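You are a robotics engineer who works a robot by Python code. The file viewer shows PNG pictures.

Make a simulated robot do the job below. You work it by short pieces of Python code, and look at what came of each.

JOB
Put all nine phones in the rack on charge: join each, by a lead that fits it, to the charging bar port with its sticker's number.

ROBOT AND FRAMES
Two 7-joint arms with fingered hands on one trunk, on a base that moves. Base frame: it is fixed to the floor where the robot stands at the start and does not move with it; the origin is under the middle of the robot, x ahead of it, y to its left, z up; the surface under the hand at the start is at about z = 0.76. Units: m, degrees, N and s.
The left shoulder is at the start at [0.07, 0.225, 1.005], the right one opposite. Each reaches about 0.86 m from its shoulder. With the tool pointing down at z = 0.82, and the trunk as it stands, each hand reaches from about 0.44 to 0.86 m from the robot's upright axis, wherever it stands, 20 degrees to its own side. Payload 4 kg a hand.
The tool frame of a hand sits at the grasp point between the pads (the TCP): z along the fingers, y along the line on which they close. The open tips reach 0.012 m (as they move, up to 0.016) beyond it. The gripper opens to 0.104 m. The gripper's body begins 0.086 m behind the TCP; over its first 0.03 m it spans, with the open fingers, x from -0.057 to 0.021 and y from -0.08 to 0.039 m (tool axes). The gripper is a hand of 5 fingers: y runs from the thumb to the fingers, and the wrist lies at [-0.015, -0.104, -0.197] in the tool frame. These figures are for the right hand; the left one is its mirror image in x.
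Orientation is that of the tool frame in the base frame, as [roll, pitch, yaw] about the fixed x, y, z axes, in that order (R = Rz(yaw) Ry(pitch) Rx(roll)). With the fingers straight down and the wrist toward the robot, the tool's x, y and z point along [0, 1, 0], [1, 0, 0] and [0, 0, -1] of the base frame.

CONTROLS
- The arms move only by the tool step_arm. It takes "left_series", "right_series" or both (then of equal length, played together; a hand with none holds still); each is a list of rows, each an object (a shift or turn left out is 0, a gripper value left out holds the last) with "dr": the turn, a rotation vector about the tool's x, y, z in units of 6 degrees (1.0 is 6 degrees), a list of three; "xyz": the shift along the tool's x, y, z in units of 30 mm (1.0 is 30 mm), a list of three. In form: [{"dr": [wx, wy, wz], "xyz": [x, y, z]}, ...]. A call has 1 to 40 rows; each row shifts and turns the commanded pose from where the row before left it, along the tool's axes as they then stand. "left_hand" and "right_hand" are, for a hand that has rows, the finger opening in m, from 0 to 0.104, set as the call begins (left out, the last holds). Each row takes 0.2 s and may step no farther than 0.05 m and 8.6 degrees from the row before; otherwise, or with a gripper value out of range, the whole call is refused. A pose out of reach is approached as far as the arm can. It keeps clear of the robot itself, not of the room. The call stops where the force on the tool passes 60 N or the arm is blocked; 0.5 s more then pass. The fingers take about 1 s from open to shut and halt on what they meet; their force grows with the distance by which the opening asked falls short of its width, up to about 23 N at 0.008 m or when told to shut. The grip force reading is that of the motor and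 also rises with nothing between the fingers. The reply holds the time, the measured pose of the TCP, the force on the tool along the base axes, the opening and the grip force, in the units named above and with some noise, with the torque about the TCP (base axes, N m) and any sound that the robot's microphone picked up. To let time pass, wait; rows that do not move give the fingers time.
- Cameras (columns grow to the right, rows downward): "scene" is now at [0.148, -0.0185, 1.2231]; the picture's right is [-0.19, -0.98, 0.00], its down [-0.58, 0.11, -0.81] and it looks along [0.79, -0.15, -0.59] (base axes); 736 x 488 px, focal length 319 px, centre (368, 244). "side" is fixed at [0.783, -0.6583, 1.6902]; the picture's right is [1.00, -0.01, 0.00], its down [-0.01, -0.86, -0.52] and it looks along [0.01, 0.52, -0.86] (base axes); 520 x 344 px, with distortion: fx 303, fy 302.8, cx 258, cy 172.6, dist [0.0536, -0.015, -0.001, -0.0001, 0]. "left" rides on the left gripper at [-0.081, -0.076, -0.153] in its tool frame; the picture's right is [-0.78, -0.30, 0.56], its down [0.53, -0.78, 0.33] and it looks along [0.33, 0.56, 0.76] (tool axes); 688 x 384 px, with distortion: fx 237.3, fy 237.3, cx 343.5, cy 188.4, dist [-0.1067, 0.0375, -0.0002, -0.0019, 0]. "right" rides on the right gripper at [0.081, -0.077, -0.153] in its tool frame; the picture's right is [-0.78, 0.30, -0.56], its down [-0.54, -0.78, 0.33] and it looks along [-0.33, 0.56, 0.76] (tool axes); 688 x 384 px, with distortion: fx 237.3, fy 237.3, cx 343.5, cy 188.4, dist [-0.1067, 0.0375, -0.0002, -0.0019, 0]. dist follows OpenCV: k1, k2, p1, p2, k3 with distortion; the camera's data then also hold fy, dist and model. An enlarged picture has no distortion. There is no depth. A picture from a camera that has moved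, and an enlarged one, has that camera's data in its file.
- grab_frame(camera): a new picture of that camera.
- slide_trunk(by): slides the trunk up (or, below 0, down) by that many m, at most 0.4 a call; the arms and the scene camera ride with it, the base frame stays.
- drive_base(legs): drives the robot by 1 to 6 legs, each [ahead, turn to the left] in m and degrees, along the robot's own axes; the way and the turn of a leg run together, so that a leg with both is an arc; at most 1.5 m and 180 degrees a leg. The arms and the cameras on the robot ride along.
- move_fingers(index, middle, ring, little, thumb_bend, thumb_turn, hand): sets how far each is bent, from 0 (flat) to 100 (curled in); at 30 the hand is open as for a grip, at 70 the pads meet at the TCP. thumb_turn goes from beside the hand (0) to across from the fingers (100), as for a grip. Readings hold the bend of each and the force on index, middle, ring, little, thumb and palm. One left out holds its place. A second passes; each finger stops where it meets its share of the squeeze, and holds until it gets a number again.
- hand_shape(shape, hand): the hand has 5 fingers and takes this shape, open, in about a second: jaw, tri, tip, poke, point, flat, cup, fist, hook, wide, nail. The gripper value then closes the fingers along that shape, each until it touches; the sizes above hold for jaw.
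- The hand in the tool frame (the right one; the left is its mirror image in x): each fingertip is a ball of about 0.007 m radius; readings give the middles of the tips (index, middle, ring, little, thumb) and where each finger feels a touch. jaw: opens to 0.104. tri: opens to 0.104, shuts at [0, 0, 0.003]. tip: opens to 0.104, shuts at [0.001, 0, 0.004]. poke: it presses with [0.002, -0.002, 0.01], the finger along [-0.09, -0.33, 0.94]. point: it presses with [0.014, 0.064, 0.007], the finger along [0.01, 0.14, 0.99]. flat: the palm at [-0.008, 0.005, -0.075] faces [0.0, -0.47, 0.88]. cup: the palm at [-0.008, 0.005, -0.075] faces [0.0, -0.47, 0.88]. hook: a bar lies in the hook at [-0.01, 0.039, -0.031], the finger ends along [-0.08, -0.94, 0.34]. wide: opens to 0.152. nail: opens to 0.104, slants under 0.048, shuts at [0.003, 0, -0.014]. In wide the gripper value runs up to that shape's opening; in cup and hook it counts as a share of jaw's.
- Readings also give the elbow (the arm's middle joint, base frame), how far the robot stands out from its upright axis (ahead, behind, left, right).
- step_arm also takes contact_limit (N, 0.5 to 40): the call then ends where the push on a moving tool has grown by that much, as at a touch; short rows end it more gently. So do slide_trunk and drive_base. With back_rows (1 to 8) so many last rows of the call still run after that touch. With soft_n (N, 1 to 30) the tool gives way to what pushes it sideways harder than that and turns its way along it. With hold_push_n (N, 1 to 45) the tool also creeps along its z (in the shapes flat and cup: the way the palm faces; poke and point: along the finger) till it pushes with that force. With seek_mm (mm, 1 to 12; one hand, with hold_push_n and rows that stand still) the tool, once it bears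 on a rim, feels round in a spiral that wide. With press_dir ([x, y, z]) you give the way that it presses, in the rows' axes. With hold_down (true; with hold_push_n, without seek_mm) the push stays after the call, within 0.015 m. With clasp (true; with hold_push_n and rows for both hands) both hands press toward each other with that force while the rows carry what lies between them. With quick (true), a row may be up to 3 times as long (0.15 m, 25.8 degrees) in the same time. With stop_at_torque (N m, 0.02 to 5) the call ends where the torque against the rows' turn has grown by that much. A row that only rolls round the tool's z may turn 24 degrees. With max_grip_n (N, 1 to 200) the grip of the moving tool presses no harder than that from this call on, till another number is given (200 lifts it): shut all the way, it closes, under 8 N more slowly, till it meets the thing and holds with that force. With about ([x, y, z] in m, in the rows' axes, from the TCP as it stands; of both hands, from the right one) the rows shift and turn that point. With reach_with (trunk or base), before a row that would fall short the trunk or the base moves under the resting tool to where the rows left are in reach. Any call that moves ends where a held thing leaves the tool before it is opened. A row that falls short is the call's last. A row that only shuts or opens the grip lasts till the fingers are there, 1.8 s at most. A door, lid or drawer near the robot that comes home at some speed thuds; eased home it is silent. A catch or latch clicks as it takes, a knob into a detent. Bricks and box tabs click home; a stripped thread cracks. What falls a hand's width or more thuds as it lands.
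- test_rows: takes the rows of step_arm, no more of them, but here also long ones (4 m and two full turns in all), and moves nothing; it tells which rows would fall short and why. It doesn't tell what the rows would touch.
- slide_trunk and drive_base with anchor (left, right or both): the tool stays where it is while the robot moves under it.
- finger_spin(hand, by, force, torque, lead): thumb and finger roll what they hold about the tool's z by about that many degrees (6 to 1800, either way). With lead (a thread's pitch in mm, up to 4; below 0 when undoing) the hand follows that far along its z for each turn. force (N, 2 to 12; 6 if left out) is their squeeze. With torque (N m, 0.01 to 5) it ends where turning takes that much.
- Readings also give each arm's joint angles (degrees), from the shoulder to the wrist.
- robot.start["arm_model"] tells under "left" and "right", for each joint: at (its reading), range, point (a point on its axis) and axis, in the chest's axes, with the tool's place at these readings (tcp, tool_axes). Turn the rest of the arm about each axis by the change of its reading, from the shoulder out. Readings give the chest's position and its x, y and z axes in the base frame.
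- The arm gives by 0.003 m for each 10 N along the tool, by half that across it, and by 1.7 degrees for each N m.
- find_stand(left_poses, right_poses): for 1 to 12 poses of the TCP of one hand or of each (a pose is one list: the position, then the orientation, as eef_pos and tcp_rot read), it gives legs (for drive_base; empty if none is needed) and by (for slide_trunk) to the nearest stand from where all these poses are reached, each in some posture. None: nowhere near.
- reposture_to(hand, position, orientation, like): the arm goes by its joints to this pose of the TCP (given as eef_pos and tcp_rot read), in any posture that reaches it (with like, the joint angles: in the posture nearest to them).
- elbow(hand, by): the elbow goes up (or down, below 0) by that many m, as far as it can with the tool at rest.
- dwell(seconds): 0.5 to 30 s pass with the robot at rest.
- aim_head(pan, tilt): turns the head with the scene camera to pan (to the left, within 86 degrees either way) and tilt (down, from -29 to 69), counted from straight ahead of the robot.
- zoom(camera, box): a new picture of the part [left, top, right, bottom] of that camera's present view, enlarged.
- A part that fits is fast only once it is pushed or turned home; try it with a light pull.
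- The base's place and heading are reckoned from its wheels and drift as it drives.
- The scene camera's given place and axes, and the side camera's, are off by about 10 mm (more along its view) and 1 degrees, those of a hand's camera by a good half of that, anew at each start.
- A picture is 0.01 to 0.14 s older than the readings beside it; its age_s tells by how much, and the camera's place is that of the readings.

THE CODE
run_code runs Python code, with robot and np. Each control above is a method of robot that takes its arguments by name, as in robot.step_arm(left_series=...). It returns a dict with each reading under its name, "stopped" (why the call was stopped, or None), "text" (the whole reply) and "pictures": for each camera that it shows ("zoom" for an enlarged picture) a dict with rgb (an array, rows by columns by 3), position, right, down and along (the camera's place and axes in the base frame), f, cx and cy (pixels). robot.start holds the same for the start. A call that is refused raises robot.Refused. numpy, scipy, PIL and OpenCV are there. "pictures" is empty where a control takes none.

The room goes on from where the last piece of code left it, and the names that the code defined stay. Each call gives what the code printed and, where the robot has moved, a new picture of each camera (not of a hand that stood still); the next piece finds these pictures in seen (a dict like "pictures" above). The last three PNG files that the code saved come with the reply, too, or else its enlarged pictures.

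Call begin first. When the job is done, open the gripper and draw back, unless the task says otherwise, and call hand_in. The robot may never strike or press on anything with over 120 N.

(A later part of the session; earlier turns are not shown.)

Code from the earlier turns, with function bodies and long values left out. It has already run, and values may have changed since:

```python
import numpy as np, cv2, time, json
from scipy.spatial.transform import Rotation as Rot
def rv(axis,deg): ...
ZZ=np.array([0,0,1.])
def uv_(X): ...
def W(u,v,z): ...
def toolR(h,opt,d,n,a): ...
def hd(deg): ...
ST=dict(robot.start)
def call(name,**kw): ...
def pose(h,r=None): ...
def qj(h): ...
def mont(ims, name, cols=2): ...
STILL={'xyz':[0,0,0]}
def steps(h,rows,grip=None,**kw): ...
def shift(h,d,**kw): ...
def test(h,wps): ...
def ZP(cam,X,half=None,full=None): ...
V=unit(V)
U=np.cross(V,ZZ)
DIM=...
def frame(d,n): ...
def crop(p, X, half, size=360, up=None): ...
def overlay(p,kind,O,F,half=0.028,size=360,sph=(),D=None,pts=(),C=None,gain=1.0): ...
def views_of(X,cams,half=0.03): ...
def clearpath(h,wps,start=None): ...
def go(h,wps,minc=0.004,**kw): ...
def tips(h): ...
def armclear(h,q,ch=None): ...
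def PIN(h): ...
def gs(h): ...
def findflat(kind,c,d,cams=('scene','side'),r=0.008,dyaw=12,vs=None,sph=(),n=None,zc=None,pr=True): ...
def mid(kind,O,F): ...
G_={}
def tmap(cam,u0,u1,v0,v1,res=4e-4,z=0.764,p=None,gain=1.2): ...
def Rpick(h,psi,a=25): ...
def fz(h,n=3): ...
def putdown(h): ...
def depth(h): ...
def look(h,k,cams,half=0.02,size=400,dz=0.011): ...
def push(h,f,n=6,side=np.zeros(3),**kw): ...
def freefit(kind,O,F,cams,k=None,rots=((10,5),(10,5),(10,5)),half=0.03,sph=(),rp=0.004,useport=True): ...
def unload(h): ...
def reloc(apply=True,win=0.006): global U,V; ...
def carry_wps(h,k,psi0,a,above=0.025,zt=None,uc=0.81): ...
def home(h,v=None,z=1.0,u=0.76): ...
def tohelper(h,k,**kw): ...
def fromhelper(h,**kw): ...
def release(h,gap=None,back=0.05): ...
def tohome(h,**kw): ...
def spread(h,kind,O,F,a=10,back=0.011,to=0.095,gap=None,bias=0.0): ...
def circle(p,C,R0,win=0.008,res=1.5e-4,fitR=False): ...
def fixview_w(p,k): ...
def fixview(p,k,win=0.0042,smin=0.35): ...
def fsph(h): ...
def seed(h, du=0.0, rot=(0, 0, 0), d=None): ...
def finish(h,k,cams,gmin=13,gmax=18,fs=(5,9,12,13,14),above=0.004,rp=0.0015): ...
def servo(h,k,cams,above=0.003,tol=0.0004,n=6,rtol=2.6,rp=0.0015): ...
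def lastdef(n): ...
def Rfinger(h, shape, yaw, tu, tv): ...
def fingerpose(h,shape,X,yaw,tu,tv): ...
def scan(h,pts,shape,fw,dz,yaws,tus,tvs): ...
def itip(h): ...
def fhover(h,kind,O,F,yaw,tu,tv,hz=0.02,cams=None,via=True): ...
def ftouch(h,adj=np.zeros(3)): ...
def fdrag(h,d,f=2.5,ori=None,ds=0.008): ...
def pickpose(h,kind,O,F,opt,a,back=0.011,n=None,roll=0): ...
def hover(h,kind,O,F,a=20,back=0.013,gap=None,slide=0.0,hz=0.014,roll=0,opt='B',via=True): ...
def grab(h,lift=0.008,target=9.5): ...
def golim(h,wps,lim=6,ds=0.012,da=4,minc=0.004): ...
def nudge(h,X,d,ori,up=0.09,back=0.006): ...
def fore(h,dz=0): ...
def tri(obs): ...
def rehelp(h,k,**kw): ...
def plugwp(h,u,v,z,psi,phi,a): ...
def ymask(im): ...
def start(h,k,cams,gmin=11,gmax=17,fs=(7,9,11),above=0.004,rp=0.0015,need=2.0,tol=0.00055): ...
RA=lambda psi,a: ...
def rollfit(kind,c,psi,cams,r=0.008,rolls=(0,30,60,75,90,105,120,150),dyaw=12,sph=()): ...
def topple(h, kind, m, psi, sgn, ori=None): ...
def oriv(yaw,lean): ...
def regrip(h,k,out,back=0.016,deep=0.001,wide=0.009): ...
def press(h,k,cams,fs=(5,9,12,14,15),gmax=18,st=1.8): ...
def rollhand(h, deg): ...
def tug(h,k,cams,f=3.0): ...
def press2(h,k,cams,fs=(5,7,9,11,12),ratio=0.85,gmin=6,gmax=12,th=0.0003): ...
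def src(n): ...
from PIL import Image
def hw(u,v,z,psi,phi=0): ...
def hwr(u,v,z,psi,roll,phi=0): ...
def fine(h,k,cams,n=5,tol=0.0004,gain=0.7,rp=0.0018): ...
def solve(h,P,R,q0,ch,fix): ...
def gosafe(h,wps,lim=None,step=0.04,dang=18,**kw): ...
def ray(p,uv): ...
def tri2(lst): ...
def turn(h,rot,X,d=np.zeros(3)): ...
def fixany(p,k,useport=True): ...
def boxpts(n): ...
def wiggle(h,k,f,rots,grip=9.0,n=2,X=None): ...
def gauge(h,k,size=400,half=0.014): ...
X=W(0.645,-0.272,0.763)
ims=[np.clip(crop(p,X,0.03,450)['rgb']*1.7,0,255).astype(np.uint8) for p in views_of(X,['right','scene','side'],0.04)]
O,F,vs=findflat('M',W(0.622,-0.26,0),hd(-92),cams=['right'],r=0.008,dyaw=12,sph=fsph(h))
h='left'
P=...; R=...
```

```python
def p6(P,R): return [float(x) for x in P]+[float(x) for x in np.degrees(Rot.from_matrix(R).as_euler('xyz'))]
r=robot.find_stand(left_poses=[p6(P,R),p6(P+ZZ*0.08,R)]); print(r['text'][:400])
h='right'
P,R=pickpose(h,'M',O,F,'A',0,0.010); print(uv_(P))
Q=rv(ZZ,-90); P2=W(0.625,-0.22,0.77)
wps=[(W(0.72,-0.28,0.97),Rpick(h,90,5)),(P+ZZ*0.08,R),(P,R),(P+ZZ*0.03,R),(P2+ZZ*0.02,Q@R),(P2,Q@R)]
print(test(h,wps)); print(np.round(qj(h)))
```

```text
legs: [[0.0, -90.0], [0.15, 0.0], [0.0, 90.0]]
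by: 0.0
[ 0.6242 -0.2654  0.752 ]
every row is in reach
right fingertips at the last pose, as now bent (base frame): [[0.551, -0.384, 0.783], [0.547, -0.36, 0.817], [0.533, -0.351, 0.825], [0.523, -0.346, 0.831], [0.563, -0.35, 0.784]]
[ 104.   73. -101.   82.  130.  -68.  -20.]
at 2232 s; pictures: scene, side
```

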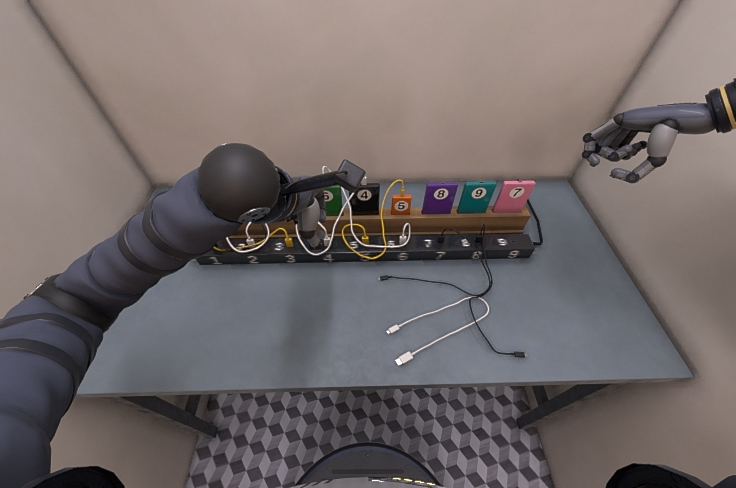

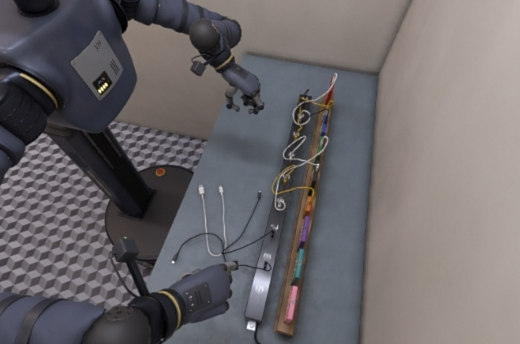

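```python
gosafe(h,[(W(0.72,-0.28,0.97),Rpick(h,90,5)),(P+ZZ*0.08,R)])
ims=hover(h,'M',O,F,a=0,back=0.010,opt='A',via=False); print(uv_(ST['right_elbow']),armclear(h,qj(h)),np.round(qj(h)))
mont([np.clip(i*1.6,0,255).astype(np.uint8) for i in ims],'a.png',2)
```

```text
elbow [ 0.4168 -0.4954  1.2199] -> [ 0.4177 -0.4961  1.1769]
  elbow [ 0.3921 -0.4994  1.1842] -> [ 0.3963 -0.4913  1.1418]
  elbow [ 0.3728 -0.4972  1.1721] -> [ 0.3739 -0.4929  1.1261]
wp [ 0.7207 -0.2804  0.9697] elbow [ 0.3664 -0.4931  1.124 ] [  4.  76.  -6. 130.  57. -68.  44.] (0.0241, 'forearm0.0', 'wallR')
wp [ 0.6242 -0.265   0.8332] elbow [ 0.2818 -0.464   1.0673] [-31.  64.  -3. 138.  18. -62.  58.] (0.0495, 'forearm0.0', 'wallR')
M score 0.43 mid [ 0.6222 -0.2595  0.7625] hd -92.5 [(93, 0.84)]
[ 0.267  -0.4418  1.0283] ((0.0276, 'pip_m', 'table'), array([ 0.6261, -0.2675,  0.7646])) [-28.  55. -12. 128.   9. -56.  55.]
at 2246 s; pictures: scene, right, side, a.png
```

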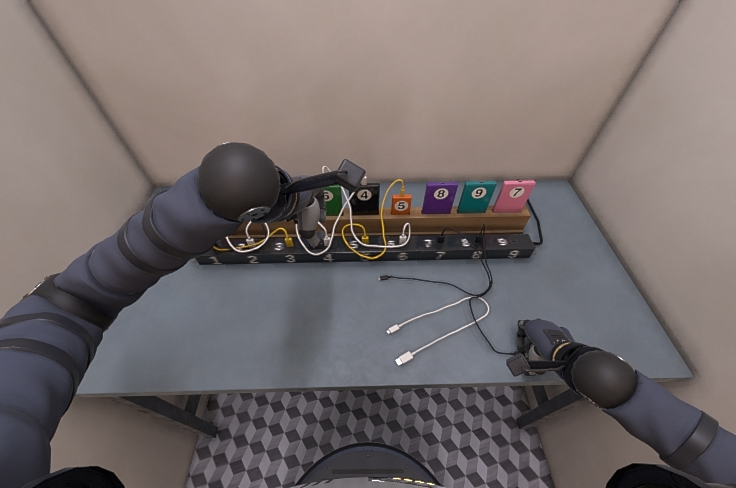

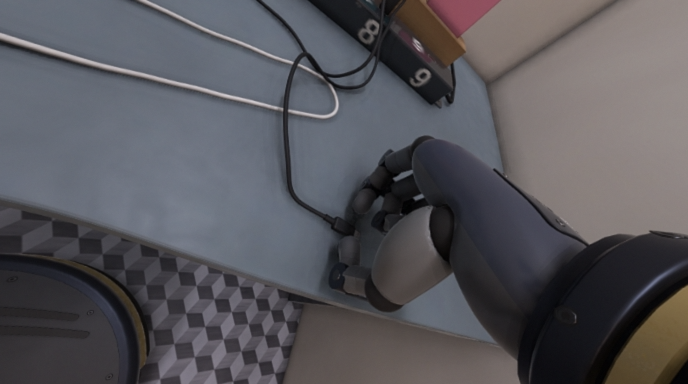

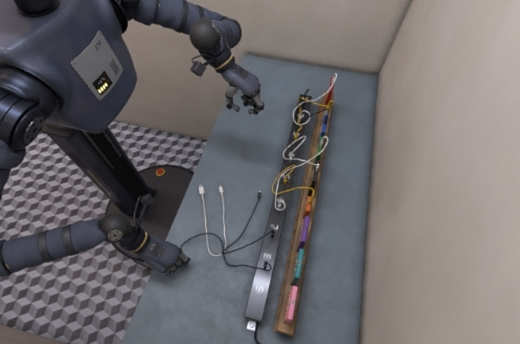

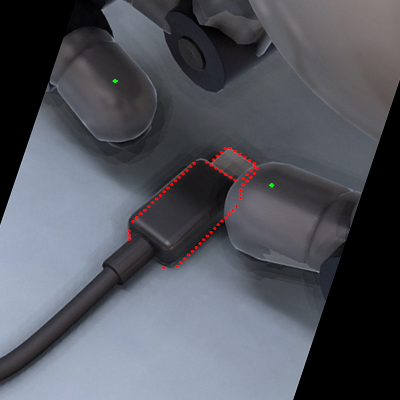

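```python
ims=grab(h,target=6); g=G_[h]
P,R=pose(h); X0=P+R@PIN(h)
def at(u,v,z,rot): Rr=rv(ZZ,rot)@R; return W(u,v,z)-Rr@PIN(h),Rr
for end in (-90,-105):
    wps=[at(0.63,-0.27,0.81,0),at(0.66,-0.37,0.82,-30),at(0.64,-0.38,0.80,-70),at(0.62,-0.33,0.785,end),at(0.625,-0.27,0.778,end)]
    print(end,test(h,wps)[:400],clearpath(h,wps))
mont([np.clip(i*1.6,0,255).astype(np.uint8) for i in ims],'a.png',2)
```

```text
touch True tip z [0.7673 0.7682] [1.1, 0.1, 0.0, 0.1, 0.0, 0.0] F [0.4, -0.7, 2.0]
gap 0.0078 motor 4.8 ff [5.6, 0.0, 0.1, 0.1, 3.8] tips [0.004, 0.0101, -0.0139] [0.0018, -0.013, -0.0149] touch ([0.0037, 0.0081, -0.0096], [0.0023, -0.0067, -0.0122]) F [-0.1, -0.5, 3.8] z 0.7531
gap 0.007 motor 4.8 ff [4.2, 0.1, 0.1, 0.0, 4.0] tips [0.0036, 0.0095, -0.0143] [0.0028, -0.0112, -0.0157] touch ([0.0007, 0.004, -0.0112], [0.0021, -0.0066, -0.0126]) F [0.7, -0.4, 0.8] z 0.7608
max_grip 6.2 gap 0.0061 motor 6.6 ff [5.0, 0.0, 0.0, 0.0, 4.8] tips [0.0034, 0.0095, -0.0125] [0.0024, -0.0121, -0.0153] touch ([0.0019, 0.0037, -0.0114], [0.0022, -0.0063, -0.0119]) F [-0.5, -0.2, -0.1] z 0.7607
own [(51, 0.88)] pinch [-11.9   2.1   8.3] tilt a -2.6 skew -1.2 roll 3.8
-90 every row is in reach
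right fingertips at the last pose, as now bent (base frame): [[0.538, -0.424, 0.776], [0.529, -0.41, 0.822], [0.513, -0.403, 0.828], [0.502, -0.398, 0.833], [0.543, -0.404, 0.778]] (0.0265, 'pip_m', 'table')
-105 every row is in reach
right fingertips at the last pose, as now bent (base frame): [[0.535, -0.424, 0.776], [0.53, -0.408, 0.822], [0.517, -0.397, 0.828], [0.508, -0.389, 0.833], [0.545, -0.405, 0.778]] (0.0265, 'pip_m', 'table')
at 2253 s; pictures: scene, right, side, a.png
```

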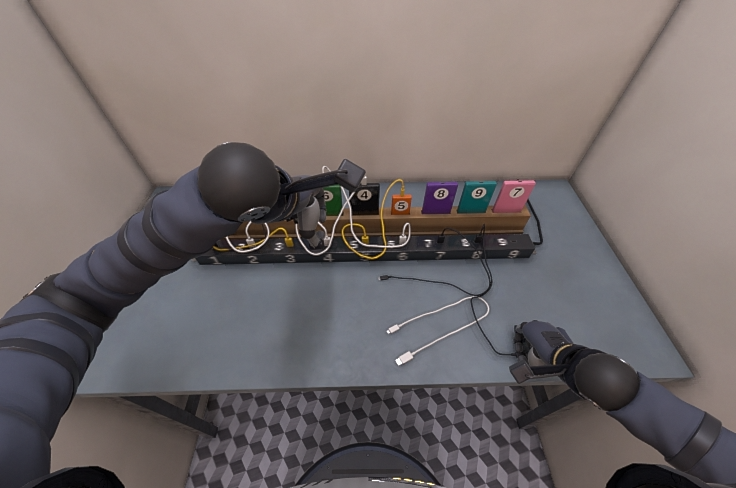

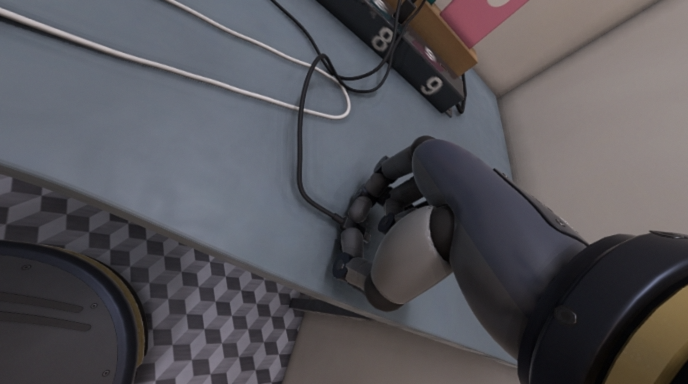

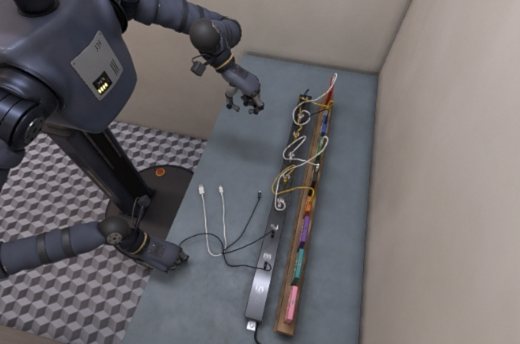

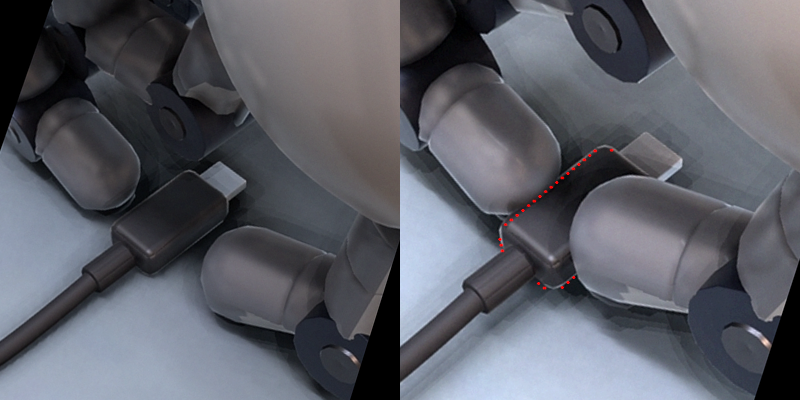

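```python
wps=[at(0.63,-0.27,0.81,0),at(0.635,-0.38,0.82,-30),at(0.61,-0.40,0.80,-70)]
gosafe(h,wps,ds=0.012); gs(h)
ims=[tmap('scene',0.56,0.94,-0.5,-0.1,res=0.0008)]
gosafe(h,[at(0.615,-0.34,0.785,-100),at(0.625,-0.27,0.778,-105)],ds=0.01); gs(h)
ims.append(tmap('side',0.56,0.94,-0.5,-0.1,res=0.0008))
Image.fromarray(np.hstack(ims)).save('a.png')
```

```text
wp [ 0.6276 -0.2733  0.7954] elbow [ 0.2779 -0.4627  1.0659] [-30.  63.  -7. 131.  16. -53.  54.] (0.0528, 'forearm0.0', 'wallR')
wp [ 0.6356 -0.3803  0.8056] elbow [ 0.2555 -0.4547  1.0583] [-36.  58.   9. 126.  17. -64.  68.] (0.0632, 'forearm0.0', 'wallR')
wp [ 0.6076 -0.401   0.7844] elbow [ 0.2609 -0.397   0.9765] [-23.  43.   3. 123.   3. -94.  89.] (0.0478, 'pip_m', 'table')
gap 0.0063 motor 6.3 ff [4.4, 0.0, 0.0, 0.0, 4.6] tips [0.0034, 0.0095, -0.0125] [0.0027, -0.0121, -0.0146] touch ([0.0017, 0.004, -0.0095], [0.0036, -0.0068, -0.0126]) F [-0.1, 0.1, -0.6] z 0.7844
wp [ 0.6117 -0.3398  0.7709] elbow [ 0.3177 -0.2452  0.8855] [  -8.   12.    3.  117.  -26. -114.   90.] (0.0336, 'pip_m', 'table')
wp [ 0.6229 -0.27    0.7651] elbow [ 0.337  -0.1626  0.8769] [  -4.   -2.   -1.  114.  -42. -115.   92.] (0.0267, 'pip_m', 'table')
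gap 0.0062 motor 6.3 ff [4.4, 0.0, 0.2, 0.0, 4.4] tips [0.0034, 0.0095, -0.0125] [0.0027, -0.0121, -0.0146] touch ([0.0008, 0.0042, -0.0093], [0.0018, -0.0074, -0.011]) F [-0.4, -0.1, -0.1] z 0.7651
at 2267 s; pictures: scene, right, side, a.png
```

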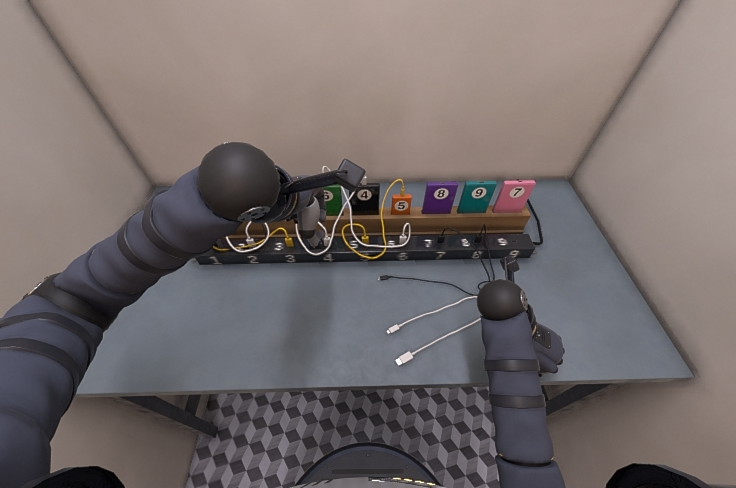

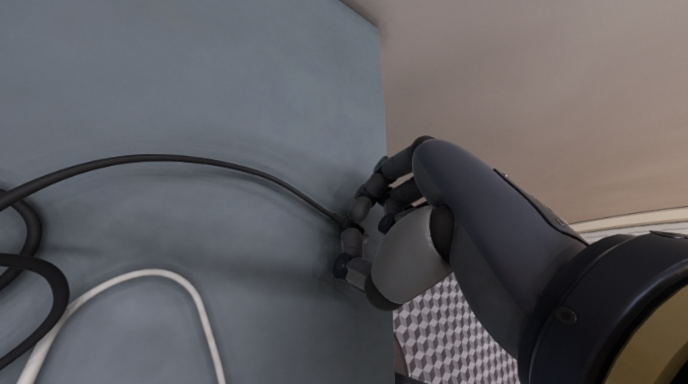

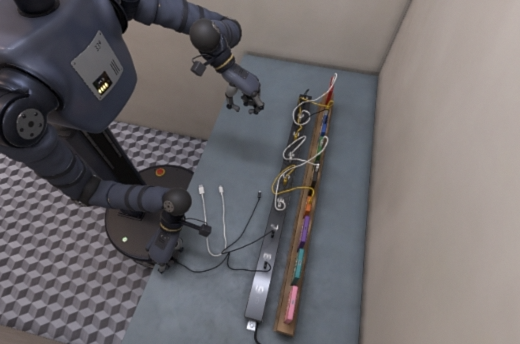

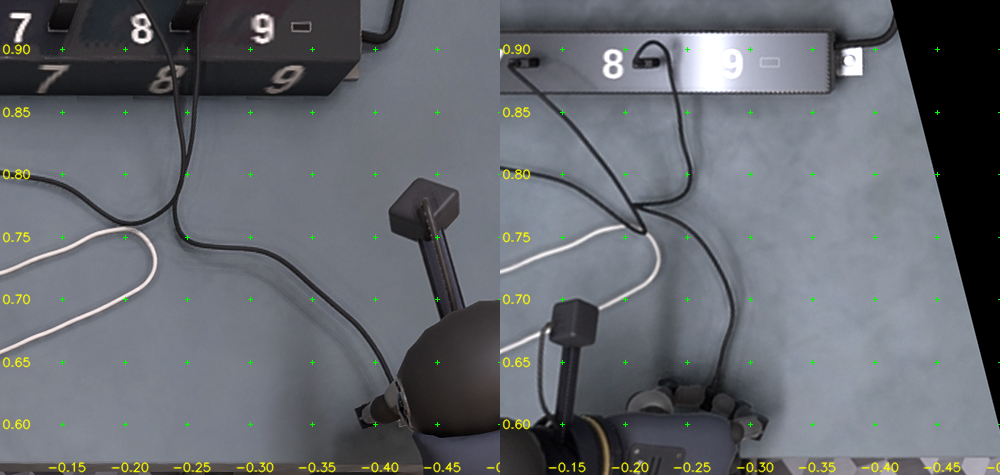

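```python
ims=putdown(h); shift(h,ZZ*0.04-V*0.02,ds=0.012)
gosafe(h,[(W(0.68,-0.31,0.90),Rpick(h,40,5)),(W(0.72,-0.28,0.97),Rpick(h,100,10))])
ims2=tmap('scene',0.56,0.94,-0.5,-0.1,res=0.0008)
Image.fromarray(ims2).save('b.png')
mont([np.clip(i*1.6,0,255).astype(np.uint8) for i in ims],'a.png',2)
```

```text
M score 0.26 mid [ 0.6278 -0.2684  0.7625] hd 155.0 [(75, 0.43)]
wp [ 0.6802 -0.31    0.9   ] elbow [ 0.3577 -0.258   0.8867] [  -1.   14.   10.  136.   -7. -106.   41.] (0.1609, 'pip_m', 'table')
wp [ 0.7185 -0.2809  0.9702] elbow [ 0.4036 -0.3678  0.9449] [   9.   35.   18.  124.   54. -100.    7.] (0.1497, 'forearm0.0', 'wallR')
at 2284 s; pictures: scene, right, side, b.png, a.png
```

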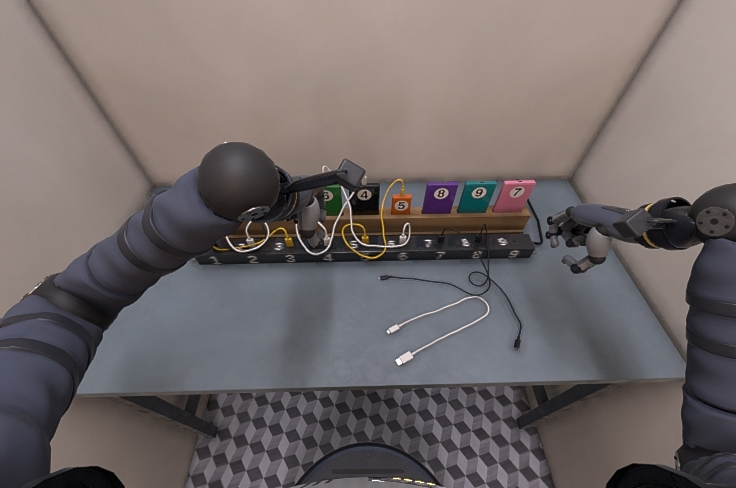

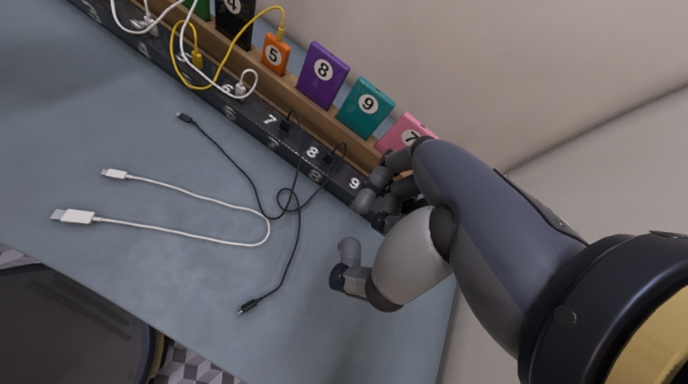

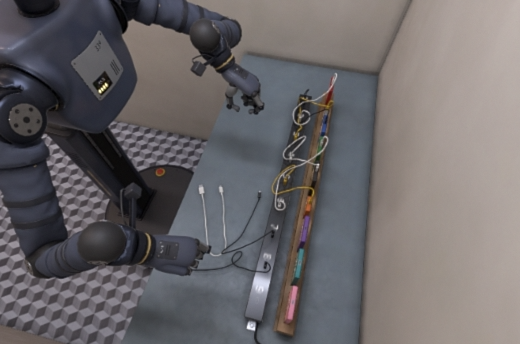

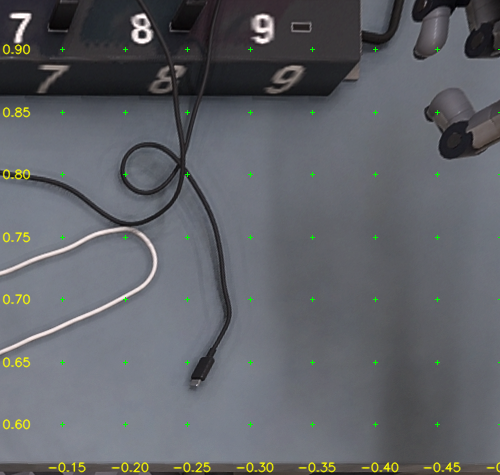

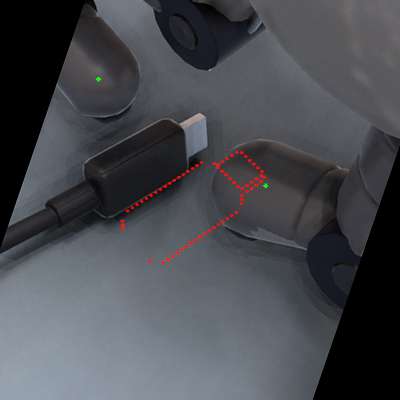

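```python
X=W(0.80,-0.225,0.80)
ims=[np.clip(crop(p,X,0.075,450)['rgb']*1.3,0,255).astype(np.uint8) for p in views_of(X,['right','left','scene','side'],0.09)]
O,F,vs=findflat('Me',W(0.644,-0.262,0),hd(157),cams=['right','scene'],r=0.008,dyaw=12,sph=fsph(h))
ims+=[overlay(p,'Me',O,F,0.03,450,gain=1.7) for p in vs]
mont(ims,'a.png',3)
```

```text
Me score 0.39 mid [ 0.6445 -0.2593  0.7679] hd 152.4 [(165, 0.39), (157, 0.48)]
at 2284 s; pictures: a.png
```

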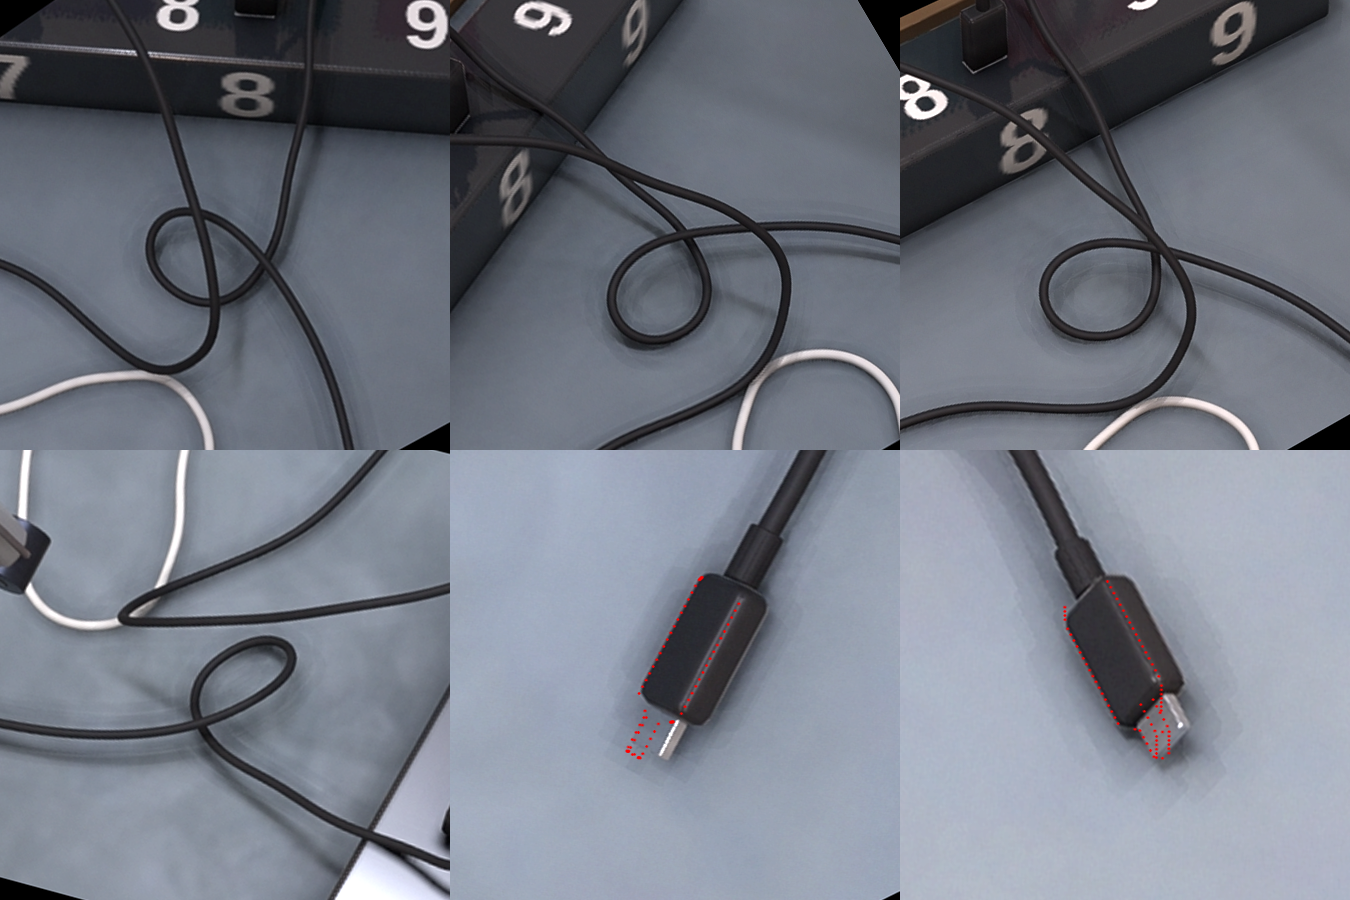

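```python
Oc=W(0.6445,-0.2612,0)+hd(155)*DIM['Me']['L']/2; Oc[2]=0.765; Fc=frame(hd(155),ZZ)
P,R=pickpose(h,'Me',Oc,Fc,'B',5,0.011)
gosafe(h,[(W(0.68,-0.26,0.92),Rpick(h,135,5)),(P+ZZ*0.07,R)])
steps(h,[STILL]*3,grip=0.018); go(h,[(P+ZZ*0.016,R)],minc=0.002); steps(h,[STILL]*2)
X=mid('Me',Oc,Fc); p=ZP(h,X,0.035)
G_[h]=dict(kind='Me',Ow=Oc,Fw=Fc,a=5,back=0.011,slide=0,roll=0,opt='B')
mont([overlay(p,'Me',Oc,Fc,0.03,500,pts=tips(h)[[0,4]],gain=1.6)],'a.png',1); print(uv_(ST['right_elbow']),np.round(qj(h)),armclear(h,qj(h)))
```

```text
wp [ 0.6793 -0.2611  0.9189] elbow [ 0.3661 -0.3792  0.9453] [  2.  38.  16. 121.  70. -96. -26.] (0.1392, 'forearm0.0', 'wallR')
wp [ 0.6476 -0.2632  0.8204] elbow [ 0.3274 -0.3687  0.9407] [ -7.  36.  12. 111.  73. -91. -55.] (0.0838, 'pip_m', 'table')
[ 0.3253 -0.3554  0.9283] [ -8.  33.   9. 104.  70. -87. -62.] ((0.0291, 'pip_m', 'table'), array([ 0.6461, -0.2609,  0.7672]))
at 2291 s; pictures: scene, right, side, a.png
```

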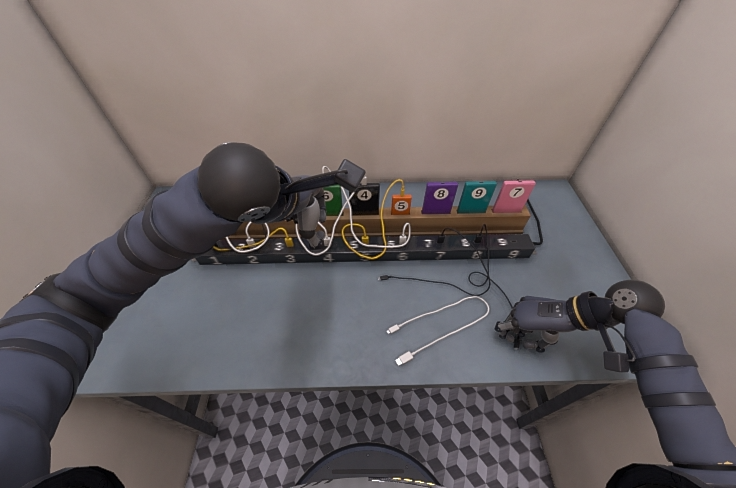

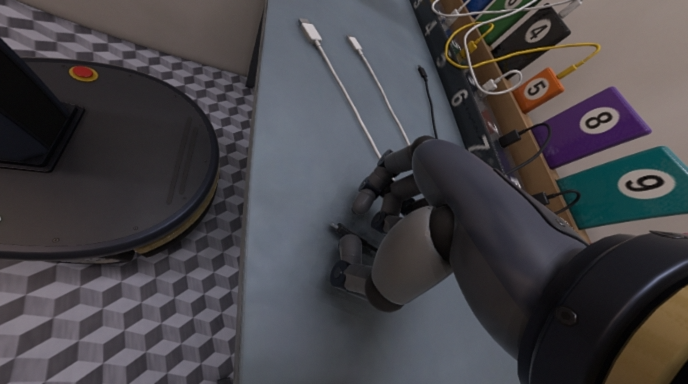

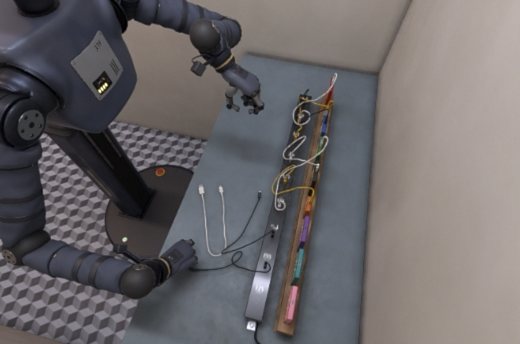

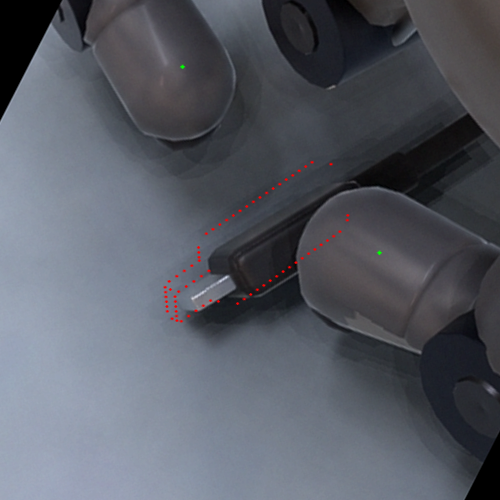

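```python
g=G_[h]; g['Ow']=Oc+W(0.001,-0.002,0); g['Fw']=frame(hd(152),ZZ)
ims=grab(h,target=6)
mont([np.clip(i*1.6,0,255).astype(np.uint8) for i in ims],'a.png',2)
def hw(u,v,z,psi,phi=0): return plugwp(h,u,v,z,psi,phi,5)
print(test(h,[hw(0.62,-0.27,0.82,165),hw(0.56,-0.30,0.85,180),hw(0.53,-0.31,0.86,185)]))
```

```text
touch True tip z [0.7673 0.7676] [0.7, 0.0, 0.0, 0.1, 0.1, 0.0] F [-0.3, -0.8, 0.6]
gap 0.0044 motor 4.8 ff [7.8, 0.1, 0.1, 0.0, 4.1] tips [0.004, 0.006, -0.0148] [0.0031, -0.0111, -0.0168] touch ([0.0055, 0.0048, -0.0114], [0.0029, -0.0055, -0.016]) F [-0.5, 0.2, 3.5] z 0.7519
gap 0.004 motor 4.8 ff [3.5, 0.0, 0.0, 0.1, 3.4] tips [0.0041, 0.0075, -0.0134] [0.0031, -0.0111, -0.0168] touch ([0.0038, 0.0012, -0.0146], [0.0024, -0.0054, -0.0158]) F [-0.1, 0.2, 0.3] z 0.7582
max_grip 6.2 gap 0.0022 motor 6.4 ff [5.3, 0.0, 0.0, 0.1, 4.9] tips [0.0032, 0.0065, -0.0132] [0.0031, -0.0111, -0.0168] touch ([0.0033, 0.002, -0.0128], [0.0024, -0.0048, -0.0147]) F [-0.3, -0.3, -0.2] z 0.7581
own [(110, 0.21)] pinch [-13.6  -3.1   5.7] tilt a 13.6 skew -16.0 roll 1.1
every row is in reach
right fingertips at the last pose, as now bent (base frame): [[0.45, -0.419, 0.866], [0.465, -0.431, 0.91], [0.481, -0.435, 0.916], [0.494, -0.438, 0.921], [0.449, -0.436, 0.869]]
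at 2298 s; pictures: scene, right, side, a.png
```

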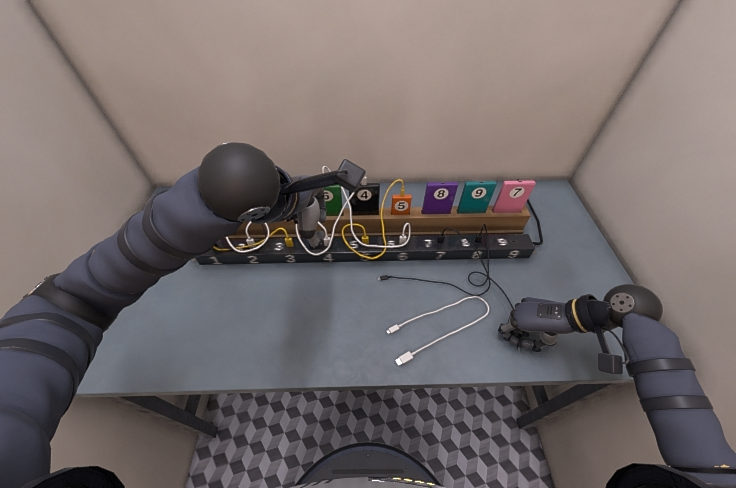

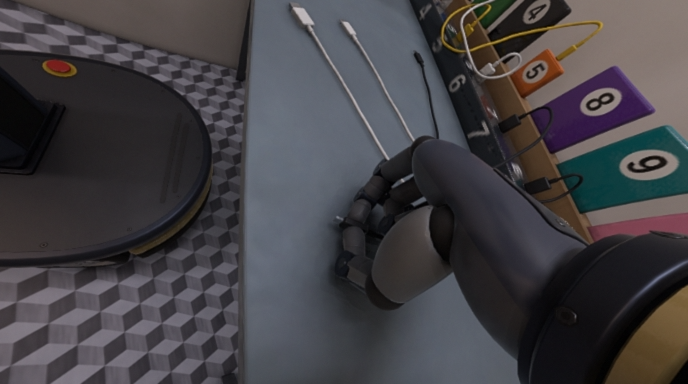

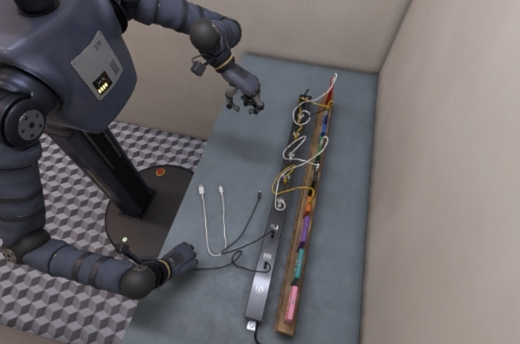

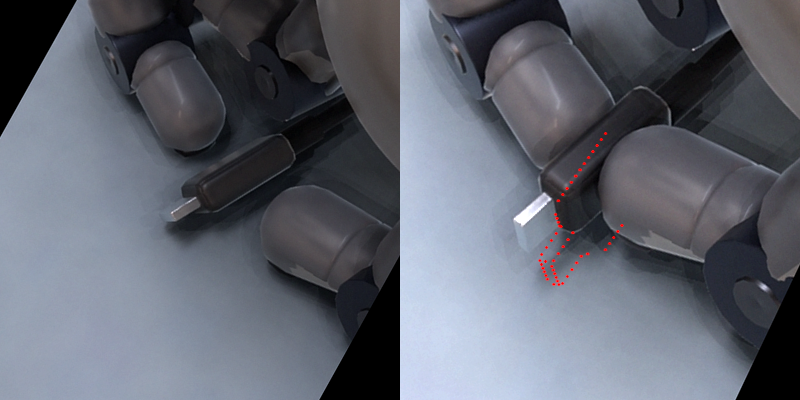

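```python
Rn=toolR(h,'B',U,ZZ,5); g['Ft']=Rn.T@frame(U,ZZ); g['Ot']=PIN(h)+g['Ft']@np.array([0.009,0,0])
def hwr(u,v,z,psi,roll,phi=0):
    P,R=hw(u,v,z,psi,phi); c_=W(u,v,z); Q=rv(hd(psi),roll); return c_+Q@(P-c_),Q@R
X=W(0.78,-0.25,0.80); ims=[]
for wp in (hwr(0.61,-0.29,0.82,170,20),hwr(0.565,-0.32,0.84,185,35)):
    golim(h,[wp],lim=3); gs(h)
    ims+=[np.clip(crop(p,X,0.15,450)['rgb']*1.3,0,255).astype(np.uint8) for p in views_of(X,['left','side'],0.16)]
mont(ims,'a.png',4)
```

```text
armclear ((0.0568, 'pip_m', 'table'), array([ 0.6203, -0.2969,  0.807 ])) elbow [ 0.3482 -0.402   0.9704]
gap 0.0031 motor 6.3 ff [6.5, 0.0, 0.1, 0.1, 5.4] tips [0.0043, 0.0066, -0.0149] [0.0022, -0.0109, -0.0155] touch ([0.0026, 0.0018, -0.0136], [0.003, -0.0048, -0.0164]) F [-0.3, 0.3, -0.1] z 0.8073
armclear ((0.067, 'pip_m', 'table'), array([ 0.5759, -0.3285,  0.8282])) elbow [ 0.3353 -0.4398  1.0181]
gap 0.0031 motor 6.2 ff [6.7, 0.0, 0.0, 0.0, 5.4] tips [0.0043, 0.0066, -0.0149] [0.0022, -0.0109, -0.0155] touch ([0.0043, 0.0019, -0.013], [0.0028, -0.0047, -0.0162]) F [0.4, -0.4, -0.2] z 0.8282
at 2304 s; pictures: scene, right, side, a.png
```

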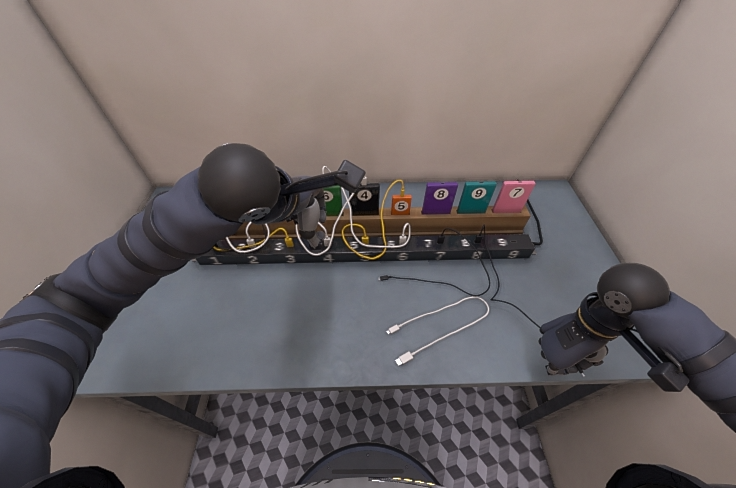

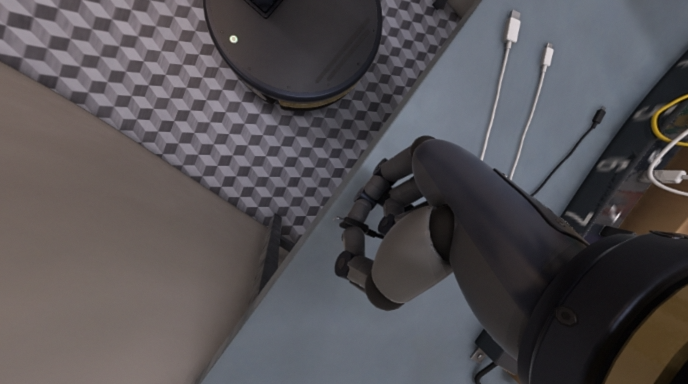

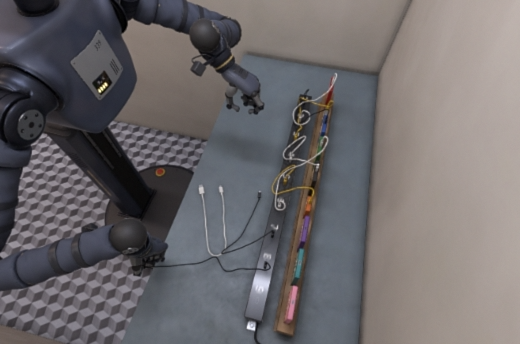

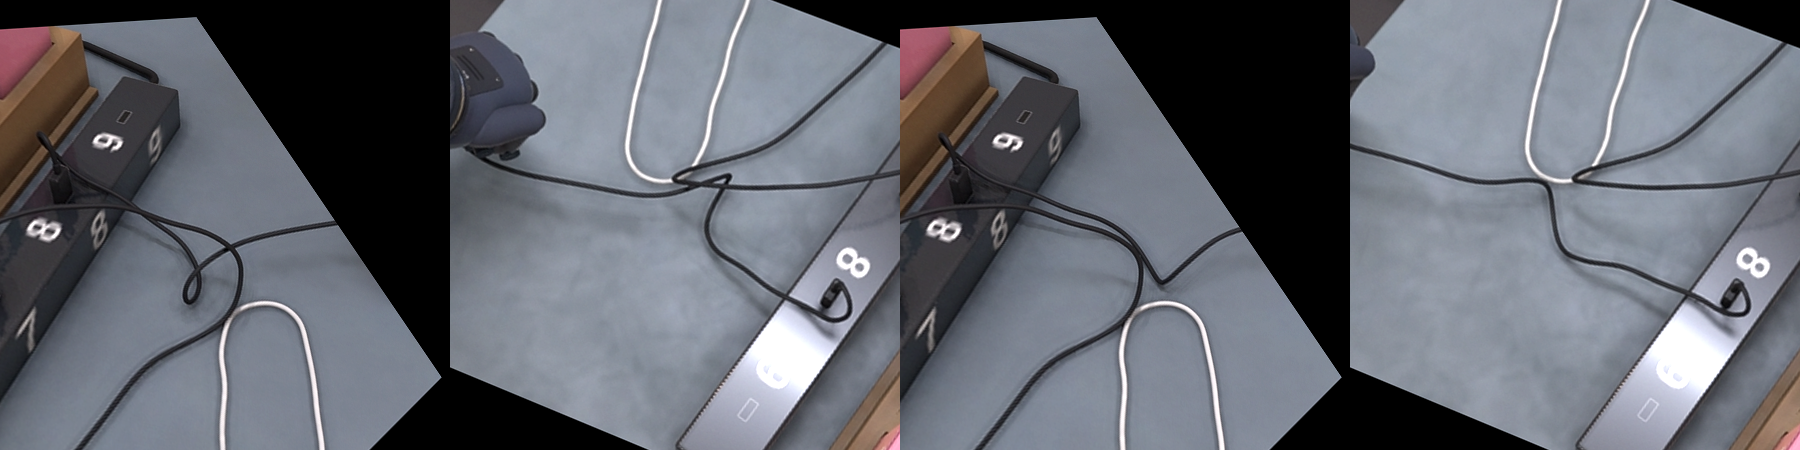

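```python
for u in (0.545,0.525,0.51,0.498,0.488):
    go(h,[hwr(u,-0.32,0.85,185,40)],ds=0.006); f=fz(h,3); print(u,np.round(f,2),uv_(ST['right_elbow']))
    if f[0]>0.5: break
gs(h)
X=W(0.72,-0.27,0.82)
ims=[np.clip(crop(p,X,0.2,550)['rgb']*1.3,0,255).astype(np.uint8) for p in views_of(X,['scene','side'],0.2)]
mont(ims,'a.png',4)
```

```text
0.545 [-0.08  0.01 -0.47] [ 0.3254 -0.4554  1.0405]
0.525 [ 0.21  0.15 -0.29] [ 0.3124 -0.4646  1.0496]
0.51 [ 0.08  0.21 -0.09] [ 0.3007 -0.4673  1.0628]
0.498 [ 0.38 -0.2  -0.1 ] [ 0.289  -0.4684  1.067 ]
0.488 [ 0.39  0.2  -0.06] [ 0.2804 -0.4675  1.0744]
gap 0.0026 motor 2.9 ff [3.4, 0.0, 0.1, 0.1, 2.7] tips [0.0039, 0.0075, -0.0139] [0.0025, -0.0114, -0.0156] touch ([0.0035, 0.0022, -0.0128], [0.0032, -0.0049, -0.0145]) F [0.2, 0.2, -0.3] z 0.8385
at 2314 s; pictures: scene, right, side, a.png
```

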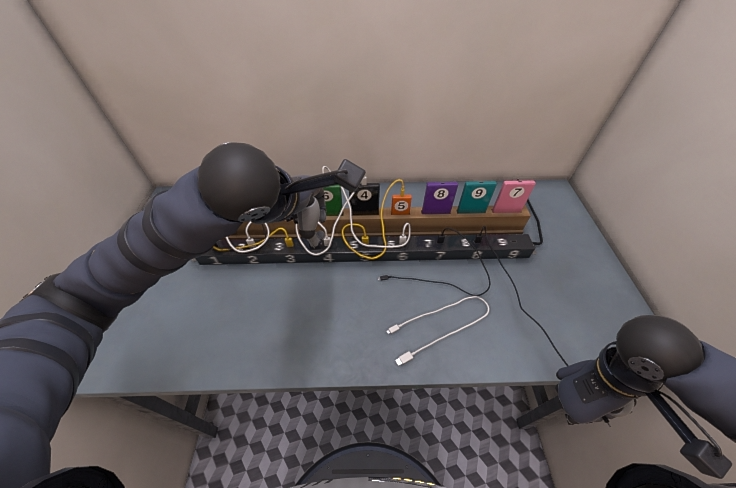

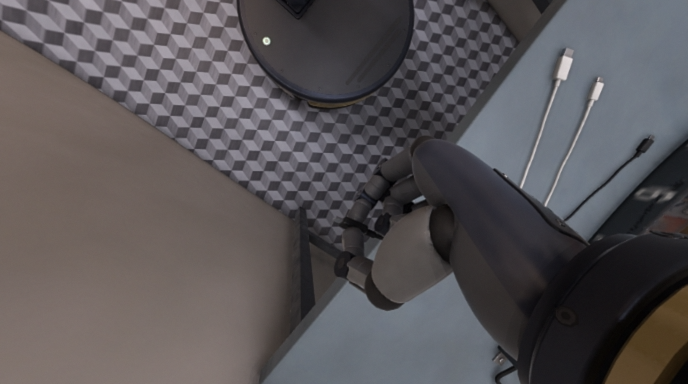

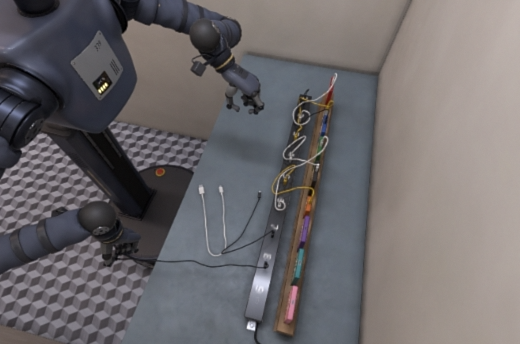

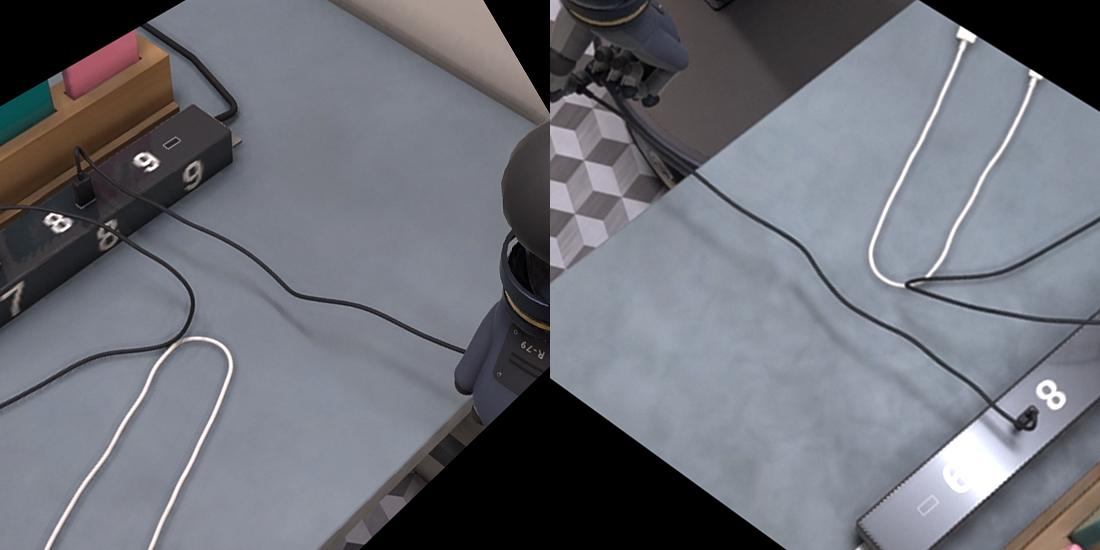

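```python
steps(h,[STILL]*3,grip=0.0,max_grip_n=7.0); gs(h)
gosafe(h,[hwr(0.55,-0.25,0.83,178,40),hwr(0.605,-0.18,0.795,170,38)],ds=0.01); gs(h)
X=W(0.74,-0.22,0.80)
ims=[np.clip(crop(p,X,0.18,550)['rgb']*1.3,0,255).astype(np.uint8) for p in views_of(X,['scene','side'],0.2)]
X=tips(h)[[0,4]].mean(0); ims.append(np.clip(crop(ZP(h,X,0.04),X,0.035,550)['rgb']*1.6,0,255).astype(np.uint8))
mont(ims,'a.png',4)
```

```text
gap 0.0026 motor 2.8 ff [3.2, 0.0, 0.1, 0.0, 2.7] tips [0.0039, 0.0075, -0.0139] [0.0025, -0.0114, -0.0156] touch ([0.0029, 0.0019, -0.0131], [0.0033, -0.0053, -0.016]) F [0.1, 0.2, -0.7] z 0.8385
wp [ 0.5585 -0.2586  0.8177] elbow [ 0.3697 -0.4317  1.0004] [   4.   53.  -28.  131.   49. -104.  -38.] (0.0555, 'pip_m', 'table')
wp [ 0.6142 -0.1897  0.784 ] elbow [ 0.4288 -0.3713  0.9572] [  16.   39.  -39.  117.   44. -104.  -30.] (0.0208, 'pip_m', 'table')
gap 0.0026 motor 3.0 ff [2.8, 0.1, 0.0, 0.0, 2.7] tips [0.0039, 0.0075, -0.0139] [0.0016, -0.0102, -0.0152] touch ([0.0028, 0.0014, -0.0129], [0.0025, -0.0051, -0.0151]) F [0.3, 0.7, 0.0] z 0.784
at 2323 s; pictures: scene, right, side, a.png
```

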